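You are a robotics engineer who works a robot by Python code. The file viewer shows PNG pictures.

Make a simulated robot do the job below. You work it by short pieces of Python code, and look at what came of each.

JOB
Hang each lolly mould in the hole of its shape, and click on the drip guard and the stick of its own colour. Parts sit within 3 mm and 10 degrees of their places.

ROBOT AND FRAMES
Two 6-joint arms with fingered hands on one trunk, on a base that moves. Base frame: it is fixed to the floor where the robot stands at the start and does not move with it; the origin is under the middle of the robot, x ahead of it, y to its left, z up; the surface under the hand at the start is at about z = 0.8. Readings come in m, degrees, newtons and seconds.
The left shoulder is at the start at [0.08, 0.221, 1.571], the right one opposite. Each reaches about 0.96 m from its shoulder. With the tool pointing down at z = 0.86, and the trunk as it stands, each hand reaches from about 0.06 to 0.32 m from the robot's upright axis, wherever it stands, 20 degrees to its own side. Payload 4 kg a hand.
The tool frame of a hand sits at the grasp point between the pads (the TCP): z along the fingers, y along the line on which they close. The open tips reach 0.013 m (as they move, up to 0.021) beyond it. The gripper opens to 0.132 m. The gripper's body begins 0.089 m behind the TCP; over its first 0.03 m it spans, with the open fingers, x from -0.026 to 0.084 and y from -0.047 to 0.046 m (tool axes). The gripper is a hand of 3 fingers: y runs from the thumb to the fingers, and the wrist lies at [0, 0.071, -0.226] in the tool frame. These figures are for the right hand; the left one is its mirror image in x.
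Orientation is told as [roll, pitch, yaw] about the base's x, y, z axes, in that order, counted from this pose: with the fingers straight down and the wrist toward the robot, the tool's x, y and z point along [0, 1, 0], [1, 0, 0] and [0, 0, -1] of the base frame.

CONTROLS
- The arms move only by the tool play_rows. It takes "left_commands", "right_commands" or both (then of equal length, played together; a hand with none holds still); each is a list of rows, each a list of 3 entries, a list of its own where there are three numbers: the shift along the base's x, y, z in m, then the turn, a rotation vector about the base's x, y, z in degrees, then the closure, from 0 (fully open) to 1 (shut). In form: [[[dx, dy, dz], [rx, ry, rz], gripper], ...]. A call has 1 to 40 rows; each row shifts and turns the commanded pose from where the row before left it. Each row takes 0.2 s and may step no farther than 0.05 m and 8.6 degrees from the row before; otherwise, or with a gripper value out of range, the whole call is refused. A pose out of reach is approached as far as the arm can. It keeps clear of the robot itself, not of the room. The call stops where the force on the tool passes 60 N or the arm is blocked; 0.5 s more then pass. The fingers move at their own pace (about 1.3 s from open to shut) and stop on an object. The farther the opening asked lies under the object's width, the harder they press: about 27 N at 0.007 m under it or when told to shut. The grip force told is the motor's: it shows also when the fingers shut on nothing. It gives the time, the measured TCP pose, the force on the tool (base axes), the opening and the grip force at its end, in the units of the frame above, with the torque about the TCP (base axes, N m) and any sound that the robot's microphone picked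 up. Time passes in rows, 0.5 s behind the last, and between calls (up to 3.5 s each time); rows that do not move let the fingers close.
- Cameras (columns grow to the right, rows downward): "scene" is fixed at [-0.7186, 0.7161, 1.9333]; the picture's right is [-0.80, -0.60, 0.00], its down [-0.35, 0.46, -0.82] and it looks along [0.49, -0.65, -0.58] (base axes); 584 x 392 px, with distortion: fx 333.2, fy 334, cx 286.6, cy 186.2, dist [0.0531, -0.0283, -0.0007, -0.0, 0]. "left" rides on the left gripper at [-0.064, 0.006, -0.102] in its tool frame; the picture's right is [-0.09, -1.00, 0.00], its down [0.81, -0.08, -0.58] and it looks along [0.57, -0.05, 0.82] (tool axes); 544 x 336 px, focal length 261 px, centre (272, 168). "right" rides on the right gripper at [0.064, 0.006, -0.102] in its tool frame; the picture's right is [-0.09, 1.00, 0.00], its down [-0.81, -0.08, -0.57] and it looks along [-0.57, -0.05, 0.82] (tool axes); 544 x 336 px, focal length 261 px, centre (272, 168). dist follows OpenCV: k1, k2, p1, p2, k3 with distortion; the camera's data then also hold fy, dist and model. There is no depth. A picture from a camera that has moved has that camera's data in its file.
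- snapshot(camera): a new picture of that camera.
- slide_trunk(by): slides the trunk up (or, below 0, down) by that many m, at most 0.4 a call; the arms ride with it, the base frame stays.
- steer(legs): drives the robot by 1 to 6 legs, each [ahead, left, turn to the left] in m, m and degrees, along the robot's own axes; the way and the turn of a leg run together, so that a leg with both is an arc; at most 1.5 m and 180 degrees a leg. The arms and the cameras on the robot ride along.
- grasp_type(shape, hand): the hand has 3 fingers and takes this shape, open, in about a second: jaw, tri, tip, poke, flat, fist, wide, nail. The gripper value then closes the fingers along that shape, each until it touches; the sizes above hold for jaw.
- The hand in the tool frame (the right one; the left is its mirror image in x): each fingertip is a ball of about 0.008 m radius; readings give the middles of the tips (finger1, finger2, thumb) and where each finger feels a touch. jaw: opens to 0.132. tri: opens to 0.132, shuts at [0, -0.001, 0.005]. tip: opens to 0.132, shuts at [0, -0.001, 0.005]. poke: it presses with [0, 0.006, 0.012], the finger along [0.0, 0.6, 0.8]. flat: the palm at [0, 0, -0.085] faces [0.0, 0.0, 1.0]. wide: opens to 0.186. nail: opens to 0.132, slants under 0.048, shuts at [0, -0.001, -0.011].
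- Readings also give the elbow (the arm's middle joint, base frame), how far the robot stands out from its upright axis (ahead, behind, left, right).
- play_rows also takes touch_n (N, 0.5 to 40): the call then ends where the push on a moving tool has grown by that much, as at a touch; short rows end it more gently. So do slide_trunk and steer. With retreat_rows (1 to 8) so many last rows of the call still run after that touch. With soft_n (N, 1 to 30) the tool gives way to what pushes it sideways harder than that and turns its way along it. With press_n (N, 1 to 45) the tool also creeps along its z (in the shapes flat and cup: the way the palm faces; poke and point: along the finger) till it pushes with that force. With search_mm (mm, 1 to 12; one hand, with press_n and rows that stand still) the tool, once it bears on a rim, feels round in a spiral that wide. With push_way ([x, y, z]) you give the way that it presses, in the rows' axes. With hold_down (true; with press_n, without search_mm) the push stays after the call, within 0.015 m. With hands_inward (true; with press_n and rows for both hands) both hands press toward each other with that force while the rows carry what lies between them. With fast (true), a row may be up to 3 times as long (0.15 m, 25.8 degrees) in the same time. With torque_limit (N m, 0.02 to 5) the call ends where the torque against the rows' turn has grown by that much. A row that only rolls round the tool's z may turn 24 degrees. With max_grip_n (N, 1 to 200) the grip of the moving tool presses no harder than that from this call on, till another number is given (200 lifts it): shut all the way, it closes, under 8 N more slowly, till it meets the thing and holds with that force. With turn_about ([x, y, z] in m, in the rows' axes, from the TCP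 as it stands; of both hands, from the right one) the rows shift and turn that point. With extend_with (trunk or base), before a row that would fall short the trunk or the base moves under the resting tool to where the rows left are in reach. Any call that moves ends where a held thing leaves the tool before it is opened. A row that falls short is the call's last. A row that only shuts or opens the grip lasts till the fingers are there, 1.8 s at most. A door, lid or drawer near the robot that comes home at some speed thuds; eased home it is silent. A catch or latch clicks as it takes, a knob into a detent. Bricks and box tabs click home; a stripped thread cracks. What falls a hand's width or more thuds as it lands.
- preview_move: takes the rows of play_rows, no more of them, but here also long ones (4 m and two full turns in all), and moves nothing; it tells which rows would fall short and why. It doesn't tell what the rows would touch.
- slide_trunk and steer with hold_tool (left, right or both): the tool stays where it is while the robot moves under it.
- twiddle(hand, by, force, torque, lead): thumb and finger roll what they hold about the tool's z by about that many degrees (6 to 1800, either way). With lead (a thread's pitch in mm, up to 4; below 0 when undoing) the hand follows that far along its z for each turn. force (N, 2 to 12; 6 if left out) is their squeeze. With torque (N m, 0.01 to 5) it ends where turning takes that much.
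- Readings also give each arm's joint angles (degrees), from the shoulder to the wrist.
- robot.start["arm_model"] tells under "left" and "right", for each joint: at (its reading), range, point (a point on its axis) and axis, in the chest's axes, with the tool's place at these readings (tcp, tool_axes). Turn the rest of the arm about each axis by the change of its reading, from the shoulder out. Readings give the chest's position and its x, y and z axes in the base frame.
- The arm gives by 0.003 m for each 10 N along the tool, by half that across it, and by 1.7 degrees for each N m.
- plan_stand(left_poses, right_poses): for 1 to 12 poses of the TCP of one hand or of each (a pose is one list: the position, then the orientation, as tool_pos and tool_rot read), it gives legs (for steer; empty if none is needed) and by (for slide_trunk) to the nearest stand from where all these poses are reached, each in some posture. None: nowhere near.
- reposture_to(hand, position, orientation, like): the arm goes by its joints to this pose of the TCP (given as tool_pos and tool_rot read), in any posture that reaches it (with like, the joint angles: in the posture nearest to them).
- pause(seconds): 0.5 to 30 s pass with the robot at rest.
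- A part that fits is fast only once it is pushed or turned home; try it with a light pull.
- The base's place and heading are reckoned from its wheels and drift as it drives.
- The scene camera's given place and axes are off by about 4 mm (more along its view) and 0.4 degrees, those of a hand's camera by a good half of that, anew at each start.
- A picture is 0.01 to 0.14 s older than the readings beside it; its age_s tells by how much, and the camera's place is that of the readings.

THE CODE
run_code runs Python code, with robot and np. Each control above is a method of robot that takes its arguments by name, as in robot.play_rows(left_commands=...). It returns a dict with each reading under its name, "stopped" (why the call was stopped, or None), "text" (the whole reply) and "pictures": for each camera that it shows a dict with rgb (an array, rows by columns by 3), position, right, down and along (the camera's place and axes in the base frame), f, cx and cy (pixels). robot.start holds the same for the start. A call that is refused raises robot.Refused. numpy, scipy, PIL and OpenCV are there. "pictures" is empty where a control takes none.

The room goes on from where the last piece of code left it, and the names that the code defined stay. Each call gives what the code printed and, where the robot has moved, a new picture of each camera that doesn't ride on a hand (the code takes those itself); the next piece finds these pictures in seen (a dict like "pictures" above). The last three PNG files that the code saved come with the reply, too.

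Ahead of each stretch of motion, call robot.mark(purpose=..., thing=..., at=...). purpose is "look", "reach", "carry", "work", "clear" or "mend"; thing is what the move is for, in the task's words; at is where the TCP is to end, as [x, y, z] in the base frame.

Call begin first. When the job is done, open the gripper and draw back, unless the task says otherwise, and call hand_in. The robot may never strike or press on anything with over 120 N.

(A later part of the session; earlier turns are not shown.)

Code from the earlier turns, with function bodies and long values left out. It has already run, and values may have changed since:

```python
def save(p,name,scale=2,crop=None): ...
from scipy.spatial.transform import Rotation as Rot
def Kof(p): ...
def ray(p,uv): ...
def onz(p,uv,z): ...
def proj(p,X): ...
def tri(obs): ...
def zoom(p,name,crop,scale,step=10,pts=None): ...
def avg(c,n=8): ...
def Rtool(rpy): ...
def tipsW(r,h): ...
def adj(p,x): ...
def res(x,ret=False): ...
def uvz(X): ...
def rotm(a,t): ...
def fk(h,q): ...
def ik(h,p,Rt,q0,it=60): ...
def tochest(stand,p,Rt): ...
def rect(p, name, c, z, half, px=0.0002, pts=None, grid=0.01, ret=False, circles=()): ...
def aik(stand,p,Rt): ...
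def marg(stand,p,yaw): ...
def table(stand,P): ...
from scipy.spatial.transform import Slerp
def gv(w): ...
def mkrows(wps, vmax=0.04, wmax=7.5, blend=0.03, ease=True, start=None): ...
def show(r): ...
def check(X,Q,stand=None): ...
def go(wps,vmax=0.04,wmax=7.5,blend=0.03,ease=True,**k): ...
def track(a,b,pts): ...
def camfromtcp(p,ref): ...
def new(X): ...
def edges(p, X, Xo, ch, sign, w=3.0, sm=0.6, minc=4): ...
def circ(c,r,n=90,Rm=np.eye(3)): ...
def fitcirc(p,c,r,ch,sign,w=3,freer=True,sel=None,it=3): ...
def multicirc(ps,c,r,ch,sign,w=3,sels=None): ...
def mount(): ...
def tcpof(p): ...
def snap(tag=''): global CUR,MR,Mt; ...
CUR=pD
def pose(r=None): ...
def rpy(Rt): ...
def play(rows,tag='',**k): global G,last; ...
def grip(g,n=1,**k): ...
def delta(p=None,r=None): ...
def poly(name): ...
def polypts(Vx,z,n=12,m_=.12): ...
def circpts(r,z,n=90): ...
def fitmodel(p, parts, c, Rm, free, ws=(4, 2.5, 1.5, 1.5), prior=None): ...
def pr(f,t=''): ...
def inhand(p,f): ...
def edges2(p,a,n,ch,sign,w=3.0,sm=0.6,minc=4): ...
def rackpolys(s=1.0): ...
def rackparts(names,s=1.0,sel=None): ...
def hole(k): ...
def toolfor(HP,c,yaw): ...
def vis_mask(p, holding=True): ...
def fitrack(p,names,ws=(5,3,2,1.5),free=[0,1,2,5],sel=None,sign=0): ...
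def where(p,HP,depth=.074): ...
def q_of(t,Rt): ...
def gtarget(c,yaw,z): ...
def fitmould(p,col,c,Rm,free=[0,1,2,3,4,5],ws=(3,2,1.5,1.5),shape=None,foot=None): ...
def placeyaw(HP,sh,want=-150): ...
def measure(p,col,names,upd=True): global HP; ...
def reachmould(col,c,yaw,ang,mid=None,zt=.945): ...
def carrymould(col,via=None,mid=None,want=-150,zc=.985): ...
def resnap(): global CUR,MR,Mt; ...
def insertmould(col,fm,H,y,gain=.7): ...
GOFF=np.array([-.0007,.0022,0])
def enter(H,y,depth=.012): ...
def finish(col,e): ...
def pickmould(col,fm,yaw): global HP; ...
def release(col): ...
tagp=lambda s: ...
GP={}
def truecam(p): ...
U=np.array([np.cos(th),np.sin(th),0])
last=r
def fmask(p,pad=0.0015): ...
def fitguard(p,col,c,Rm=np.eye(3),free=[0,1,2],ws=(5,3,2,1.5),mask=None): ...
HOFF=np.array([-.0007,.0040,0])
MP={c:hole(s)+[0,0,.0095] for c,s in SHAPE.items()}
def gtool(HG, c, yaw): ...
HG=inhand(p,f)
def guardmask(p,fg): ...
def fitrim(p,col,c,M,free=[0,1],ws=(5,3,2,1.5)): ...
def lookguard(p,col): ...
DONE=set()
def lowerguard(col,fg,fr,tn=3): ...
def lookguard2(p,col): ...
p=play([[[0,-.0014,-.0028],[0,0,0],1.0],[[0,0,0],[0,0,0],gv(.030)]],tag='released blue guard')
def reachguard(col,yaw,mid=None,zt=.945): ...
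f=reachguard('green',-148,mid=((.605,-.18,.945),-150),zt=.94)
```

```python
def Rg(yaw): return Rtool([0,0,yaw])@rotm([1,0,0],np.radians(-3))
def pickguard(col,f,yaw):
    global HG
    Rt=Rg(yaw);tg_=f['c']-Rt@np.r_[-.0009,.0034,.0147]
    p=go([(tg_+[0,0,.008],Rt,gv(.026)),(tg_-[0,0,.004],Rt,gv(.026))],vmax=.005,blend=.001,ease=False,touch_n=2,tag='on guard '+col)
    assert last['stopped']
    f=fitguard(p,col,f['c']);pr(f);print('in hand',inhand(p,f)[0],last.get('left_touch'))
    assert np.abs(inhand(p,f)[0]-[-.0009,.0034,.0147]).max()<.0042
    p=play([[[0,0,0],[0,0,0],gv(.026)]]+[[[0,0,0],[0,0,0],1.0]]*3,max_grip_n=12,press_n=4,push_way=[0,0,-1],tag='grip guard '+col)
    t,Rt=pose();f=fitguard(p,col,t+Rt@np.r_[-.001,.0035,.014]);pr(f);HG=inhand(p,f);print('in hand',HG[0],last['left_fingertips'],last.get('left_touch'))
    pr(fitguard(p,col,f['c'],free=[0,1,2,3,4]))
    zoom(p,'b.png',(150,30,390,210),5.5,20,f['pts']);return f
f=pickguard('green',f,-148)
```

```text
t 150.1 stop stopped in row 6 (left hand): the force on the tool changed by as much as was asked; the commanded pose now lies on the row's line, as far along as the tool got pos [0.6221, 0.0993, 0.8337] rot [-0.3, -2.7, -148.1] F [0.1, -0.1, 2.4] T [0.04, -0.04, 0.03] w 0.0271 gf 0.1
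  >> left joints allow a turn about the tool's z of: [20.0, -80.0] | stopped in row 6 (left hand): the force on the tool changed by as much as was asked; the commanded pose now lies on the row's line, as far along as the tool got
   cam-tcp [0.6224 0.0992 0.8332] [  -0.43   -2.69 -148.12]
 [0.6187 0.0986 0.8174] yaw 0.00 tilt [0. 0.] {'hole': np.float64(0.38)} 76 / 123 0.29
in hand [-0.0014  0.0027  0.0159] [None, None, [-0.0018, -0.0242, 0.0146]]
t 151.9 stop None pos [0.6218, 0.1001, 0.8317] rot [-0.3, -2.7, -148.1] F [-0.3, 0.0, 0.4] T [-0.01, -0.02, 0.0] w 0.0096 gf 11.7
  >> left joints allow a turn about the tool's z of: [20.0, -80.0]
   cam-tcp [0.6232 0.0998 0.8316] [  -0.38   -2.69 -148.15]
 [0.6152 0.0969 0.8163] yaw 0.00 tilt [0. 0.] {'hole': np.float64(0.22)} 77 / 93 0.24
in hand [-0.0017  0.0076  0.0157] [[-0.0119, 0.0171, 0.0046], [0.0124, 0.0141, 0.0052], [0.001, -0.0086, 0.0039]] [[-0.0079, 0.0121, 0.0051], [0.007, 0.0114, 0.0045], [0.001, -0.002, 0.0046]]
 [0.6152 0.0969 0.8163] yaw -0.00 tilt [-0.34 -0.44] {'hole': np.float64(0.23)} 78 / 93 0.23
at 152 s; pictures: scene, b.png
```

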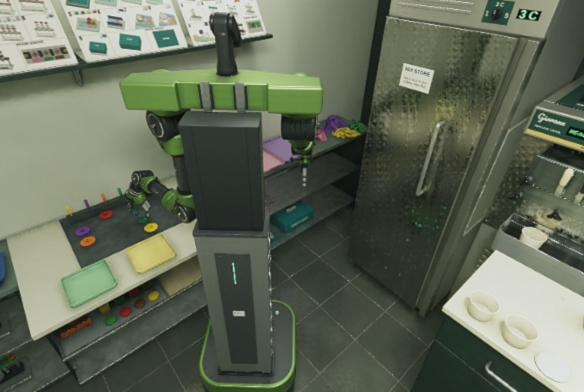

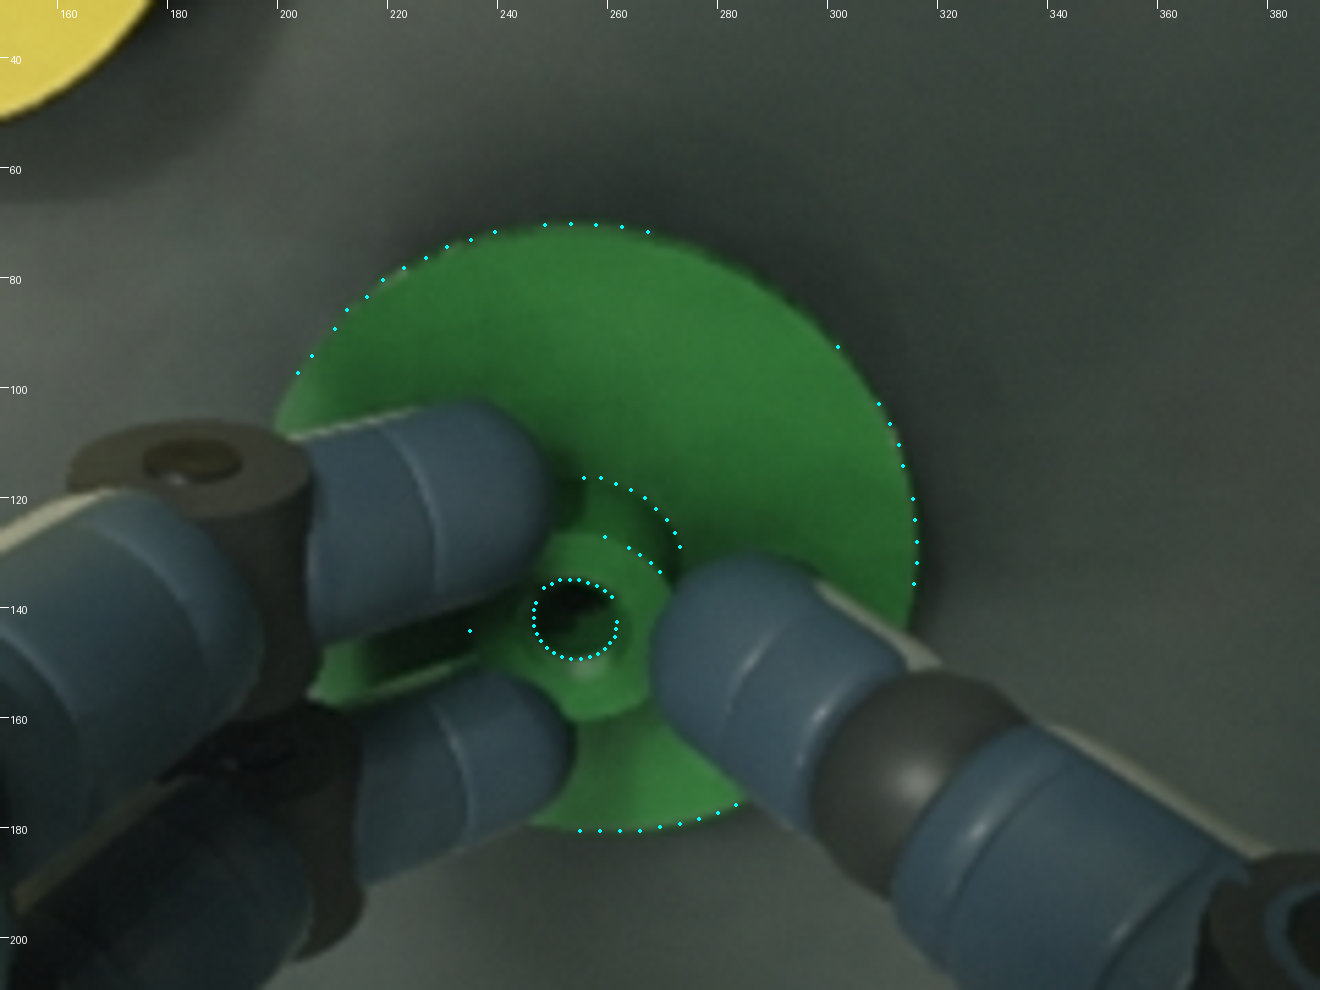

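```python
def liftguard(col,away=0.0):
    global HG
    robot.mark(purpose='carry',thing=col+' drip guard',at=[*MP[col][:2],.916])
    t,Rt=pose()
    p=go([(t-U*away*.4+[0,0,.006],None,1),(t-U*away+[0,0,.03],None,1)],vmax=.012,blend=.003,tag='lift guard '+col)
    t,Rt=pose();f=fitguard(p,col,t+Rt@HG[0],Rt@HG[1],free=[0,1,2,3,4]);pr(f);f0=fitguard(p,col,f['c'],Rt@HG[1]);pr(f0);print('in hand',inhand(p,f)[0],last['left_fingertips'],last.get('left_touch'))
    zoom(p,'b.png',(150,30,390,210),5.5,20,f['pts'])
    assert not last['stopped'] and f['c'][2]>.835 and all(x is not None for x in last['left_touch'])
    Rm=Slerp([0,1],Rot.from_matrix([f0['R'],f['R']]))(.6).as_matrix();HG=inhand(p,dict(c=f['c']*.6+f0['c']*.4,R=Rm));return f
def carryguard(col,yaw=-150,via=None,mid=None):
    tp,Rt=gtool(HG,MP[col]+[0,0,.033],yaw);t,Ra=pose();print(rpy(Rt))
    Rv=lambda y:gtool(HG,[0,0,0],y)[1]
    wps=[((t[0],t[1],.93),Rv(via) if via else None,1)]+([(mid[0],Rv(mid[1]),1)] if mid else [])+[(tp+[0,0,.016],Rt,1),(tp,Rt,1)]
    rows,X,Q=mkrows(wps,blend=.02);print('margin',check(X,Q),len(rows))
    p=go(wps,blend=.02,tag='guard over '+col)
    return lookguard(p,col)
f=liftguard('green')
fg,fr=carryguard('green')
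```

```text
t 153.2 stop None pos [0.6231, 0.0988, 0.8604] rot [-0.3, -2.8, -148.1] F [-0.1, 0.2, 0.1] T [-0.01, -0.02, -0.02] w 0.0094 gf 12.1
  >> left joints allow a turn about the tool's z of: [20.0, -70.0]
   cam-tcp [0.622  0.0991 0.8616] [  -0.26   -2.86 -148.01]
 [0.6144 0.0964 0.8464] yaw 0.15 tilt [-0.06 -0.61] {'hole': np.float64(0.19)} 79 / 94 0.24
 [0.6144 0.0963 0.8463] yaw 0.15 tilt [0.08 0.2 ] {'hole': np.float64(0.16)} 75 / 92 0.24
in hand [-0.0016  0.0071  0.0156] [[-0.0127, 0.0166, 0.0048], [0.0124, 0.0141, 0.0052], [0.001, -0.0086, 0.0039]] [[-0.008, 0.0117, 0.0051], [0.0069, 0.0101, 0.0041], [0.0007, -0.0017, 0.0041]]
[  -0.0165   -3.0135 -149.9996]
margin 14.869188990438431 14
t 156.5 stop None pos [0.6193, -0.2768, 0.9459] rot [0.1, -3.1, -150.0] F [0.1, 0.3, -0.2] T [-0.04, 0.03, 0.0] w 0.0093 gf 12.0
  >> left joints allow a turn about the tool's z of: [60.0, -30.0]
   cam-tcp [ 0.6193 -0.2764  0.9452] [   0.08   -3.11 -150.06]
guard [ 0.6119 -0.2792  0.9289] yaw -1.88 tilt [0.47 1.54] {'hole': np.float64(-0.13)} 49 / 62 0.2
   in hand [-0.0013  0.0069  0.0168] [-0.0016  0.0071  0.0156]
rim [ 0.6109 -0.2799  0.8981] yaw 0.00 tilt [0. 0.] {} 99 / 104 0.22
   guard-rim [ 1.   0.7 30.8] rim-nominal [-0.1  1.4  0. ]
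    orange [-1.3  1.6  0. ] 168 252
    red [-1.2  1.7  0. ] 87 112
    yellow [-0.6  0.6  0. ] 51 58
at 157 s; pictures: scene, b.png, a.png
```

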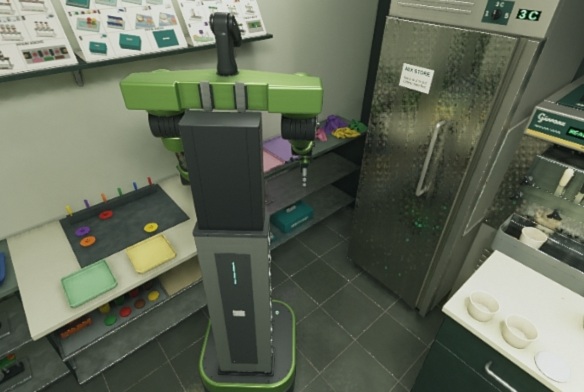

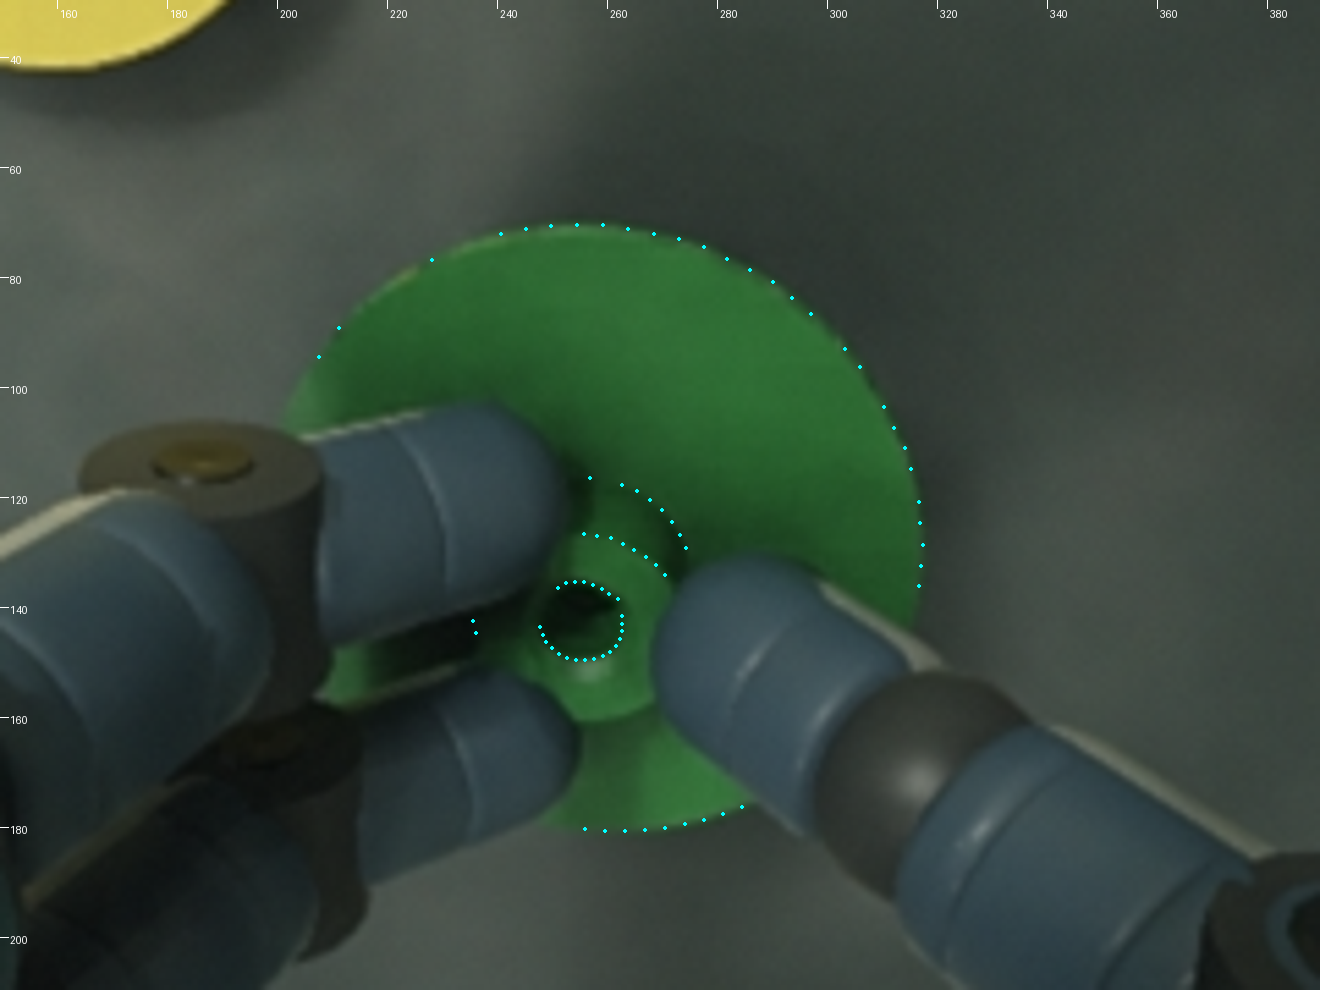

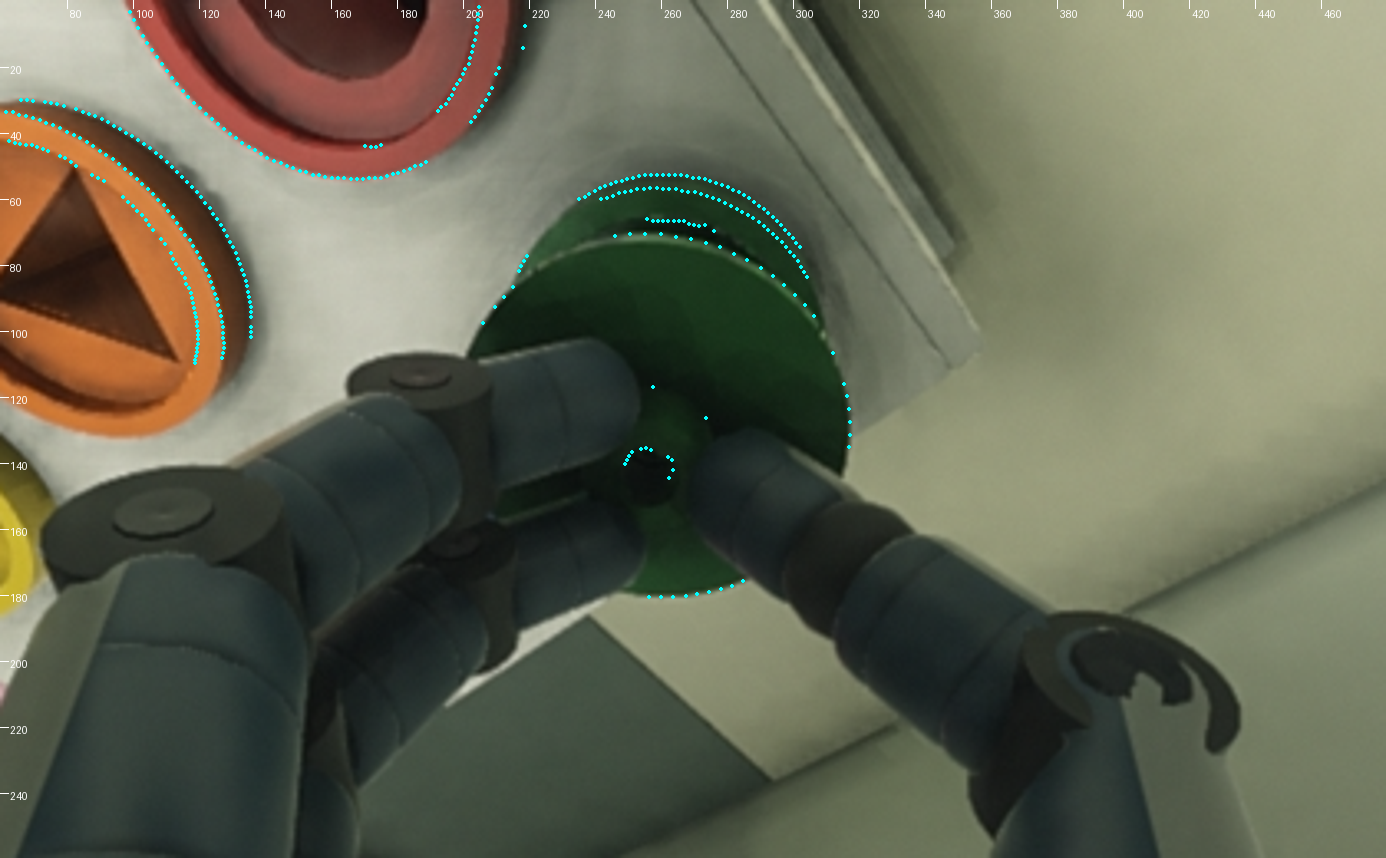

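```python
def pressguard(col,N=15,**k):
    robot.mark(purpose='work',thing=col+' drip guard',at=[*pose()[0][:2],.915])
    p=play([[[0,0,0],[0,0,0],1.0]]*6,press_n=N,push_way=[0,0,-1],tag='press guard '+col,**k)
    print(last.get('left_mean force'));return p
p=lowerguard('green',fg,fr)
fg=lookguard2(p,'green')
if last['stopped'] and pose()[0][2]<.9228:
    p=pressguard('green');fg=lookguard2(p,'green')
```

```text
corr [ -0.8369  -0.8029 -31.3249]
t 159.0 stop stopped in row 9 (left hand): the force on the tool changed by as much as was asked; the commanded pose now lies on the row's line, as far along as the tool got pos [0.6183, -0.2794, 0.9176] rot [0.1, -3.1, -150.0] F [0.2, 0.4, 0.9] T [0.01, -0.04, -0.03] w 0.0095 gf 11.9
  >> left joints allow a turn about the tool's z of: [60.0, -30.0] | stopped in row 9 (left hand): the force on the tool changed by as much as was asked; the commanded pose now lies on the row's line, as far along as the tool got
   cam-tcp [ 0.6192 -0.2794  0.9173] [   0.06   -3.01 -149.97]
guard [ 0.6118 -0.282   0.9016] yaw -1.79 tilt [-0.05  0.07] {'hole': np.float64(0.25)} 52 / 57 0.19
   in hand [-0.0015  0.0069  0.0161] touch [[-0.0072, 0.0127, 0.0056], [0.0068, 0.0096, 0.0042], [0.0004, -0.0028, 0.0052]]
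    orange [-1.4  0.5  0. ] 140 165
    red [-1.4  0.6  0. ] 79 113
    green [ 0.6 -0.3  0. ] 44 44
   guard-nominal [ 0.7 -0.8  3.5]
t 160.4 stop None pos [0.6189, -0.278, 0.9155] rot [0.2, -2.7, -150.0] F [-0.4, 3.0, 15.4] T [0.09, -0.06, -0.02] w 0.0105 gf 12.2
  >> left joints allow a turn about the tool's z of: [60.0, -40.0] | heard: snap
   cam-tcp [ 0.6205 -0.2799  0.916 ] [   0.35   -2.77 -150.03]
[-0.28, 1.55, 10.54]
guard [ 0.6132 -0.2837  0.8994] yaw -1.83 tilt [-0.39  0.2 ] {'hole': np.float64(-0.7)} 50 / 67 0.28
   in hand [-0.0004  0.0074  0.017 ] touch [[-0.0088, 0.0116, 0.0058], [0.007, 0.0103, 0.0034], [-0.0017, -0.0053, 0.0081]]
    orange [-0.9 -0.7  0. ] 148 154
    red [-0.7 -0.5  0. ] 79 110
    green [1.2 1.4 0. ] 45 63
   guard-nominal [ 2.2 -2.4  1.3]
at 160 s; pictures: scene, a.png
```

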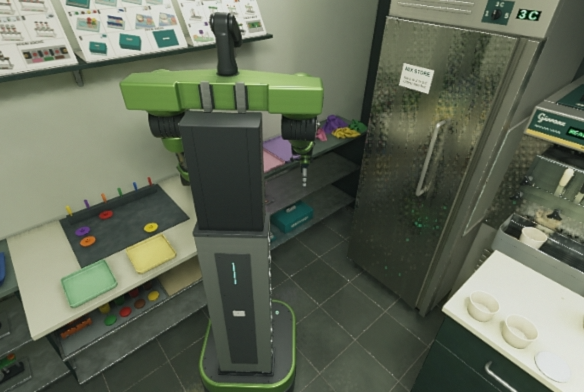

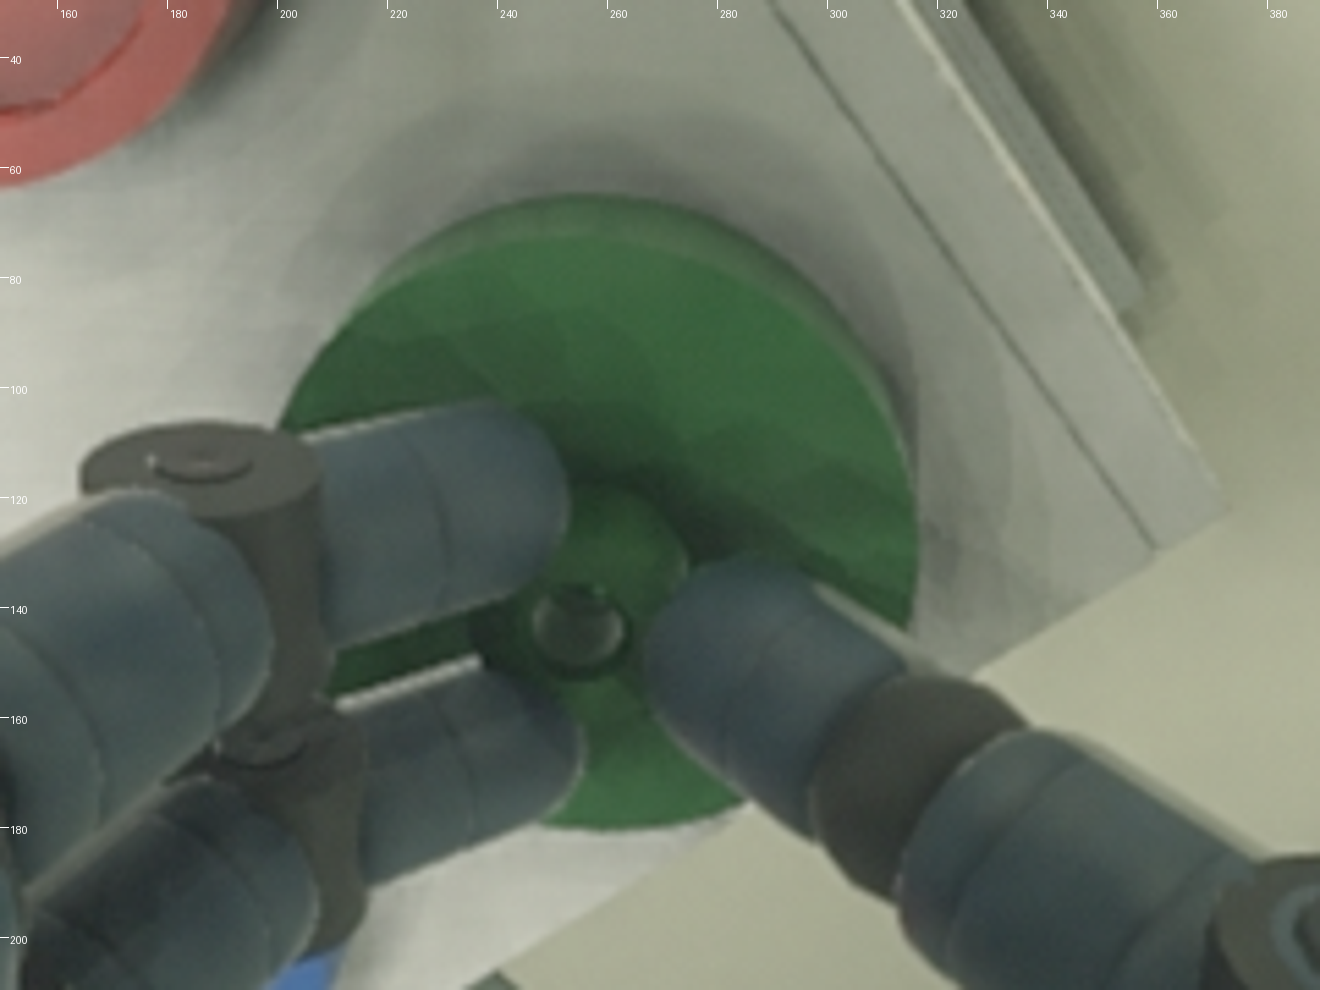

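```python
def pullcheck(col,what='guard'):
    pP=CUR;p=play([[[0,0,.003],[0,0,0],1.0]]*3,tag='pull '+what+' '+col);print('rose',(tcpof(p)[0]-tcpof(pP)[0])*1000)
    ims=[(255*(q['rgb'][45:200,185:345]/255.)**.65).astype(np.uint8) for q in (pP,p)]
    save(np.hstack(ims),'b.png',4.4);return p
p=pullcheck('green')
```

```text
t 161.6 stop None pos [0.6186, -0.2801, 0.9176] rot [0.0, -3.2, -150.1] F [-0.4, 0.4, 0.2] T [0.02, -0.02, 0.01] w 0.0074 gf 12.3
  >> left joints allow a turn about the tool's z of: [60.0, -30.0]
   cam-tcp [ 0.6184 -0.2797  0.9181] [   0.12   -3.16 -150.04]
rose [-2.0286  0.1934  2.1441]
at 162 s; pictures: scene, b.png
```

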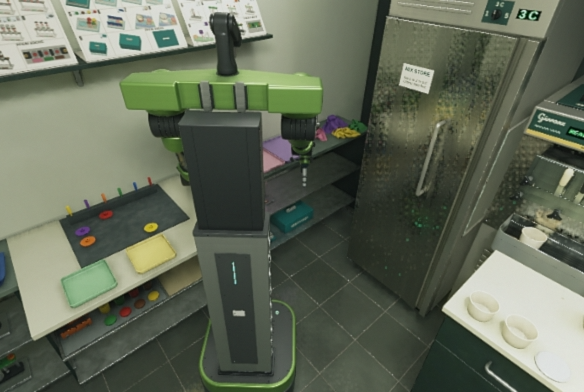

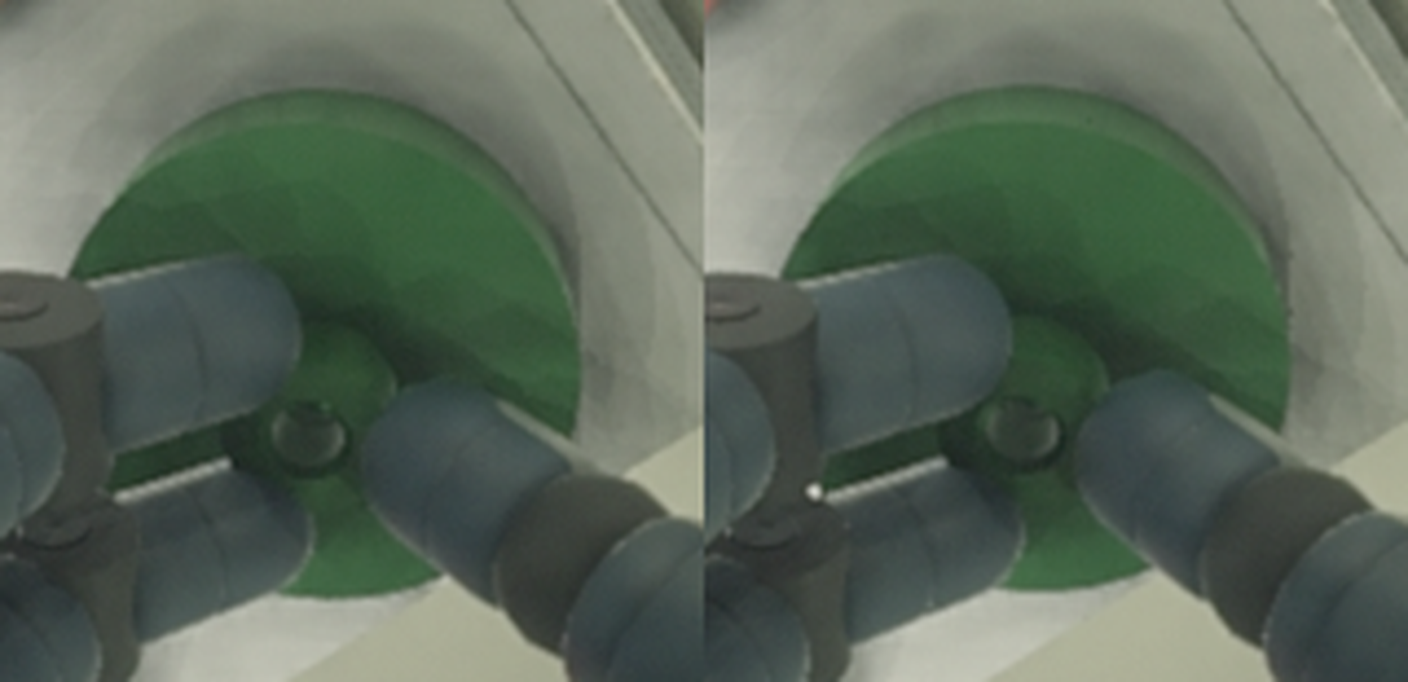

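```python
def letguard(col,down=0.0):
    t=pose()[0];robot.mark(purpose='clear',thing=col+' drip guard',at=[t[0],t[1],.945])
    rows=([[[0,0,-down],[0,0,0],1.0]] if down else [])+[[[0,0,.0005],[0,0,0],gv(.02)],[[0,0,.002],[0,0,0],gv(.028)]]
    p=play(rows,tag='released guard '+col);DONE.add(col);print(last.get('left_touch'))
    q=dict(p);q['rgb']=(255*(p['rgb']/255.)**.65).astype(np.uint8);zoom(q,'b.png',(150,30,390,210),5.5,20);return p
p=letguard('green')
f=reachguard('yellow',-142,mid=((.585,-.12,.948),-152),zt=.948)
```

```text
t 163.0 stop None pos [0.6187, -0.2801, 0.92] rot [0.0, -3.2, -150.1] F [-0.3, 0.0, 0.2] T [0.0, 0.01, 0.01] w 0.0265 gf 0.1
  >> left joints allow a turn about the tool's z of: [60.0, -30.0]
   cam-tcp [ 0.6185 -0.28    0.9204] [   0.15   -3.22 -149.98]
None
margin 16.16578117563141 14
t 166.3 stop None pos [0.5368, 0.1211, 0.8574] rot [0.1, 0.1, -142.3] F [0.5, -0.6, -0.3] T [-0.02, 0.02, -0.04] w 0.0271 gf 0.0
  >> left joints allow a turn about the tool's z of: [20.0, -70.0]
   cam-tcp [0.535  0.1214 0.8564] [   0.14    0.07 -142.23]
 [0.5329 0.1172 0.8169] yaw 0.00 tilt [0. 0.] {'hole': np.float64(0.06)} 133 / 150 0.24
[0.0019 0.0043 0.0395]
at 166 s; pictures: scene, b.png, a.png
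```

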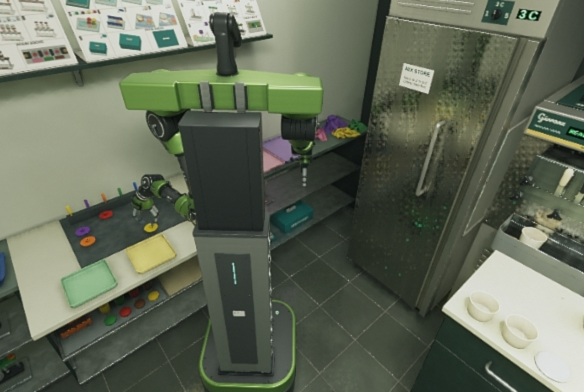

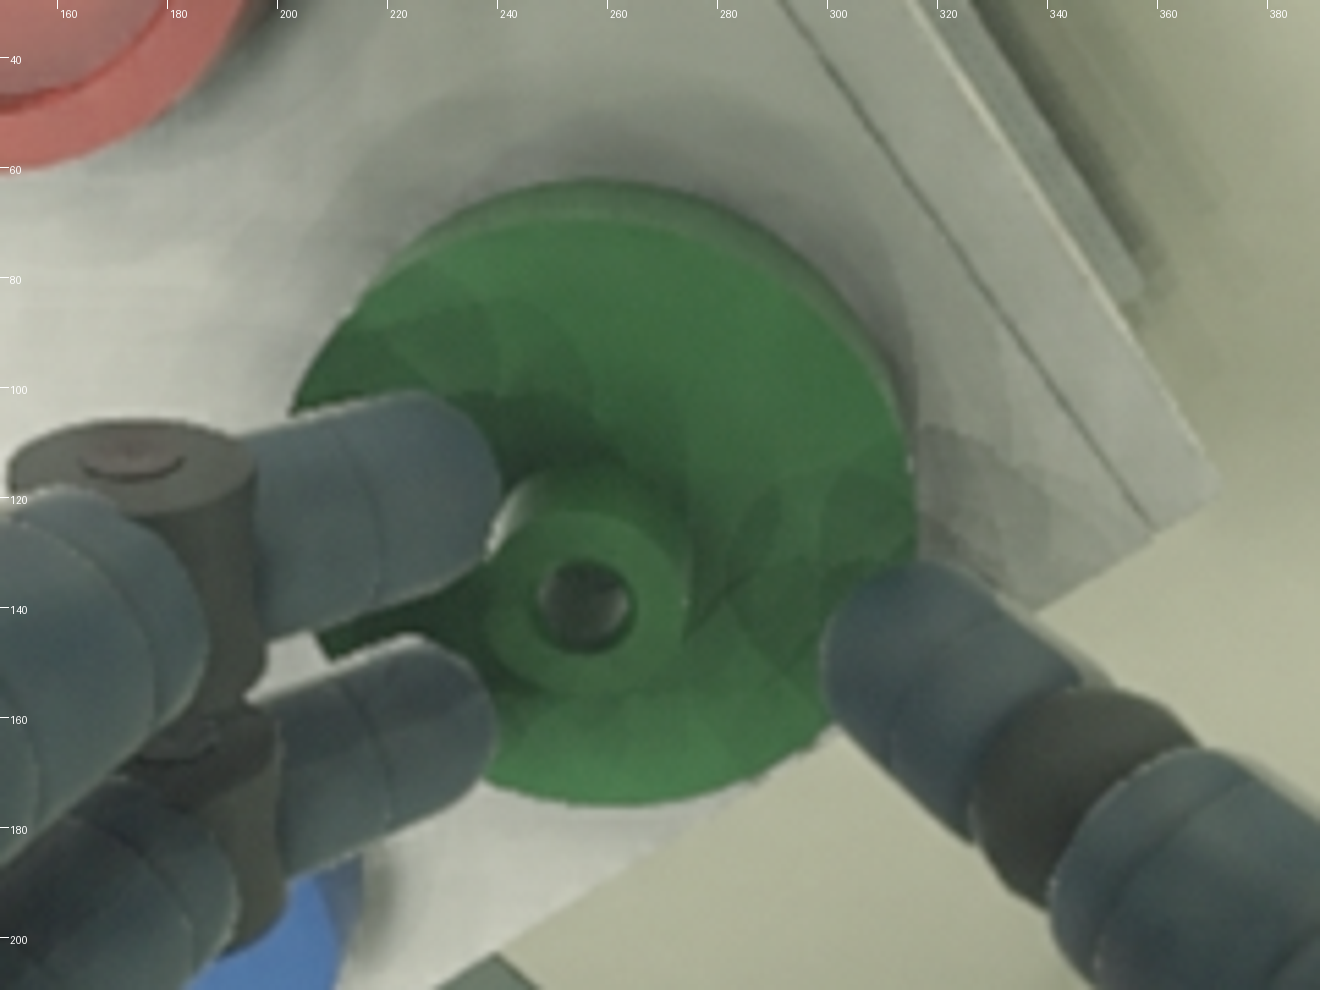

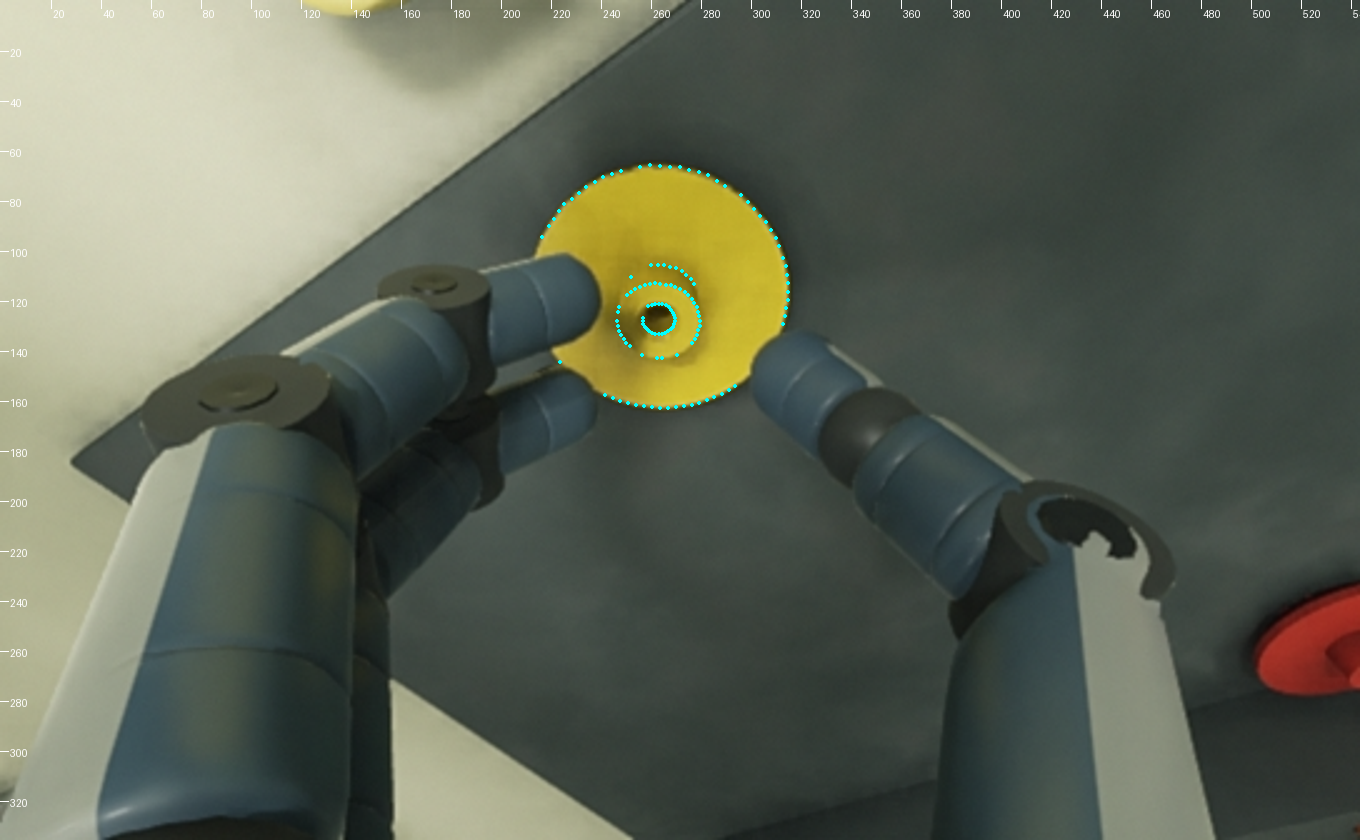

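```python
def Rg(yaw): return Rtool([0,0,yaw])@rotm([1,0,0],np.radians(-2))
f=pickguard('yellow',f,-142)
assert all(x is not None for x in last['left_touch'])
f=liftguard('yellow')
fg,fr=carryguard('yellow',yaw=-160,mid=((.545,-.12,.948),-158))
```

```text
t 168.4 stop stopped in row 7 (left hand): the force on the tool changed by as much as was asked; the commanded pose now lies on the row's line, as far along as the tool got pos [0.538, 0.1184, 0.8322] rot [-0.1, -2.0, -141.9] F [1.3, -0.2, 1.1] T [0.03, 0.01, 0.04] w 0.0256 gf 0.0
  >> left joints allow a turn about the tool's z of: [20.0, -70.0] | stopped in row 7 (left hand): the force on the tool changed by as much as was asked; the commanded pose now lies on the row's line, as far along as the tool got
   cam-tcp [0.5381 0.119  0.8344] [  -0.13   -2.1  -141.86]
 [0.5331 0.1177 0.819 ] yaw 0.00 tilt [0. 0.] {'hole': np.float64(0.29)} 91 / 132 0.28
in hand [-0.002   0.0041  0.0155] [None, None, [-0.0017, -0.0241, 0.0151]]
t 170.4 stop None pos [0.537, 0.1181, 0.8318] rot [-0.1, -2.0, -141.9] F [-0.2, 0.4, 2.2] T [0.04, 0.04, -0.01] w 0.0059 gf 12.0
  >> left joints allow a turn about the tool's z of: [20.0, -70.0]
   cam-tcp [0.5374 0.1179 0.8328] [  -0.18   -2.08 -141.94]
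 [0.5294 0.1162 0.8175] yaw 0.00 tilt [0. 0.] {'hole': np.float64(0.11)} 80 / 91 0.25
in hand [-0.0035  0.0068  0.0155] [[-0.012, 0.018, 0.0052], [0.0116, 0.0089, 0.0054], [0.0, -0.0087, 0.0037]] [[-0.0094, 0.0131, 0.0045], [0.0062, 0.0072, 0.005], [-0.0021, -0.0029, 0.006]]
 [0.5294 0.1162 0.8173] yaw -0.00 tilt [-0.47 -0.26] {'hole': np.float64(0.21)} 82 / 90 0.26
t 171.9 stop None pos [0.5376, 0.1188, 0.8618] rot [-0.1, -2.0, -141.9] F [0.4, 0.2, 0.0] T [0.01, -0.03, 0.0] w 0.0049 gf 8.6
  >> left joints allow a turn about the tool's z of: [20.0, -70.0]
   cam-tcp [0.5362 0.1182 0.8602] [  -0.12   -2.08 -141.79]
 [0.5275 0.1161 0.8435] yaw -0.19 tilt [-7.39 -5.4 ] {'hole': np.float64(0.19)} 81 / 89 0.22
 [0.527  0.1162 0.8455] yaw 0.15 tilt [-0.04  0.05] {'hole': np.float64(0.42)} 50 / 67 0.28
in hand [-0.0036  0.0076  0.017 ] [[-0.0127, 0.0195, 0.0046], [0.0114, 0.0043, 0.0039], [0.0003, -0.0067, 0.0032]] [[-0.0093, 0.0142, 0.0073], [0.0045, 0.0049, 0.0046], [-0.001, -0.001, 0.0064]]
[  -0.3367   -7.5663 -159.9777]
margin 11.061545090430627 17
t 173.5 stop stopped in row 6 (left hand): the held thing left the tool; the commanded pose is now the measured one pos [0.5397, 0.0605, 0.934] rot [-0.2, -3.0, -145.6] F [0.5, 1.8, 0.9] T [-0.11, 0.03, -0.01] w 0.0002 gf 0.0
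  >> left joints allow a turn about the tool's z of: [30.0, -40.0] | stopped in row 6 (left hand): the held thing left the tool; the commanded pose is now the measured one
   cam-tcp [0.539  0.0611 0.9349] [  -0.37   -3.03 -145.56]
guard [0.527  0.0542 0.9045] yaw 36.88 tilt [52.89 -8.34] {'hole': np.float64(0.0)} 4 / 4 0.0
   in hand [-0.0009  0.0121  0.0311] [-0.0038  0.0077  0.0162]
rim [ 0.4952 -0.4085  0.8981] yaw 0.00 tilt [0. 0.] {} 20 / 37 0.18
   guard-rim [ 31.8 462.7   6.4] rim-nominal [-0.1  3.2  0. ]
    red [ 2.7 -5.4  0. ] 43 65
at 174 s; pictures: scene, b.png, a.png
```

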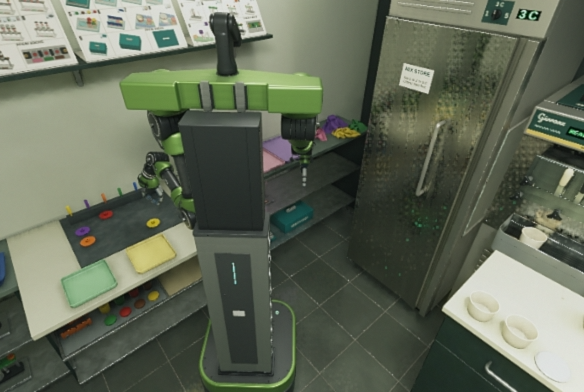

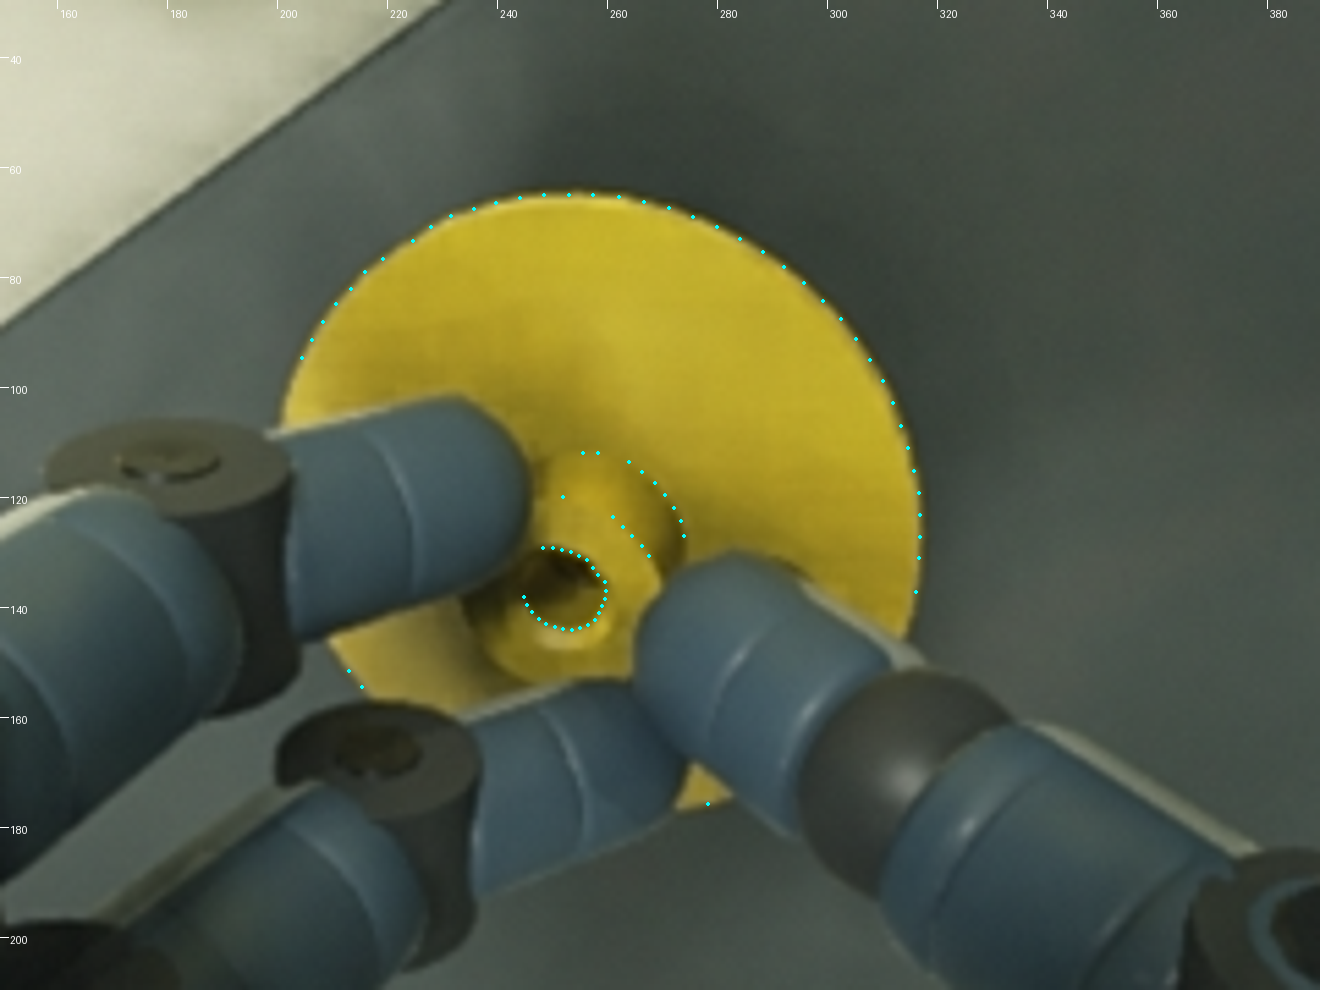

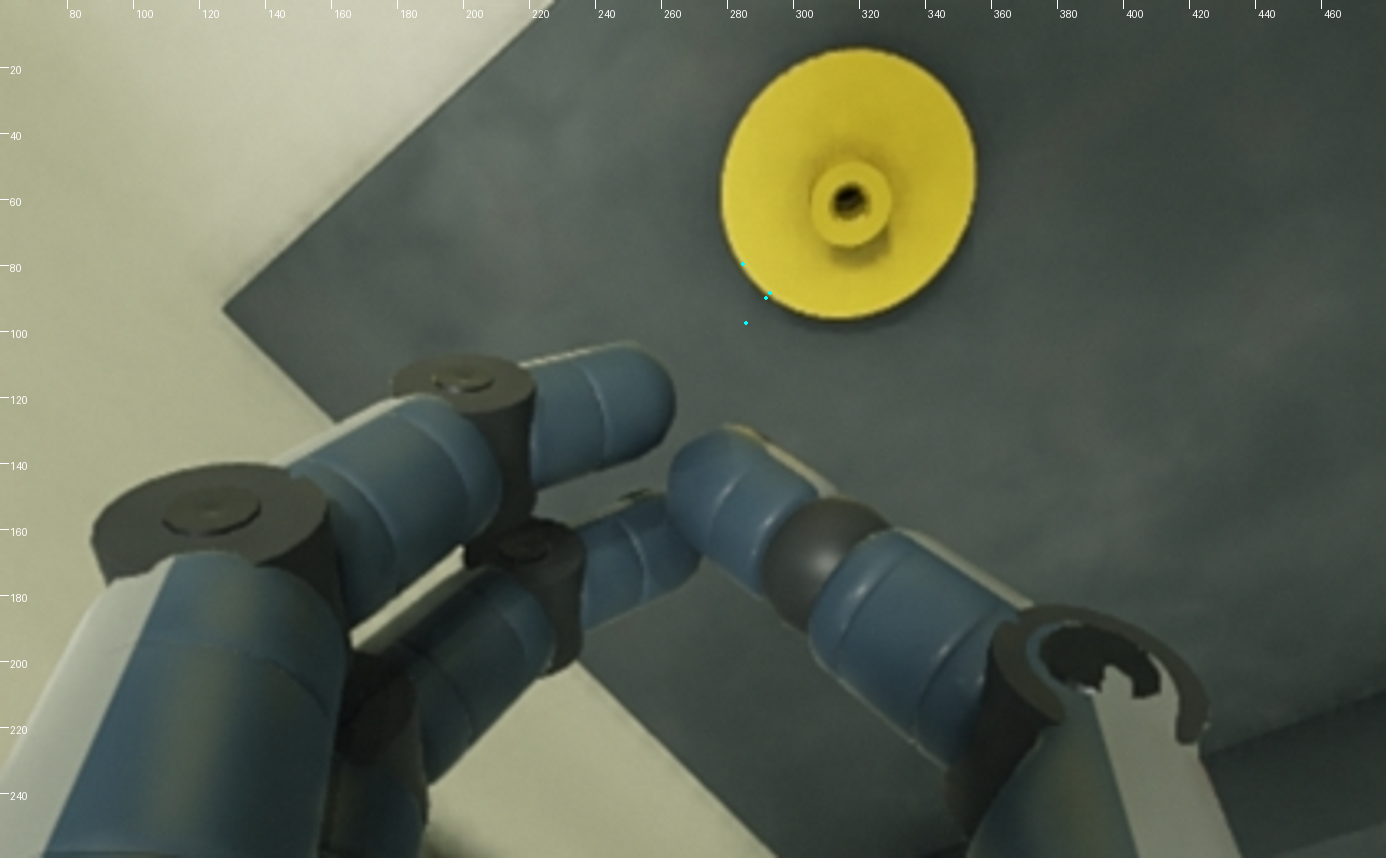

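```python
p=resnap()
f=fitguard(p,'yellow',onz(p,(317,55),.816),free=[0,1],ws=(8,5,3,2));pr(f);pr(fitguard(p,'yellow',f['c'],free=[0,1,2,3,4]))
c=f['c'].copy()
robot.mark(purpose='mend',thing='yellow drip guard',at=[c[0],c[1],.832])
def Rg(yaw): return Rtool([0,0,yaw])@rotm([1,0,0],np.radians(-1.2))
HOFF=np.array([-.0005,.0038,0])
Rt=Rg(-146);tg_=c-Rt@HOFF+[0,0,.034]
p=go([(tg_+[0,0,.03],Rt,gv(.028)),(tg_,Rt,gv(.028))],vmax=.03,tag='hover guard yellow 2')
f=fitguard(p,'yellow',c,free=[0,1],ws=(8,5,3,2));f=fitguard(p,'yellow',f['c'],ws=(2,1.5));pr(f);print(inhand(p,f)[0],last['left_fingertips'])
zoom(p,'a.png',(0,0,544,336),2.5,20,f['pts'])
```

```text
settled by [0. 0. 0.] 0.033
 [0.5508 0.0928 0.816 ] yaw 0.00 tilt [0. 0.] {'hole': np.float64(0.06)} 170 / 170 0.18
 [0.5506 0.0929 0.8168] yaw 0.00 tilt [-0.38  0.07] {'hole': np.float64(0.04)} 170 / 170 0.18
t 175.3 stop None pos [0.5547, 0.098, 0.8489] rot [-0.1, -1.2, -145.9] F [0.3, -0.4, 0.8] T [0.0, 0.01, 0.02] w 0.0288 gf 0.1
  >> left joints allow a turn about the tool's z of: [20.0, -70.0]
   cam-tcp [0.5547 0.0982 0.8485] [  -0.1    -1.   -145.78]
 [0.5514 0.0906 0.817 ] yaw 0.00 tilt [0. 0.] {'hole': np.float64(-0.01)} 121 / 145 0.23
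[0.0045 0.0064 0.0316] [[-0.0124, 0.0219, 0.0047], [0.0112, 0.0216, 0.0051], [0.0002, -0.0236, 0.0043]]
at 175 s; pictures: scene, a.png
```

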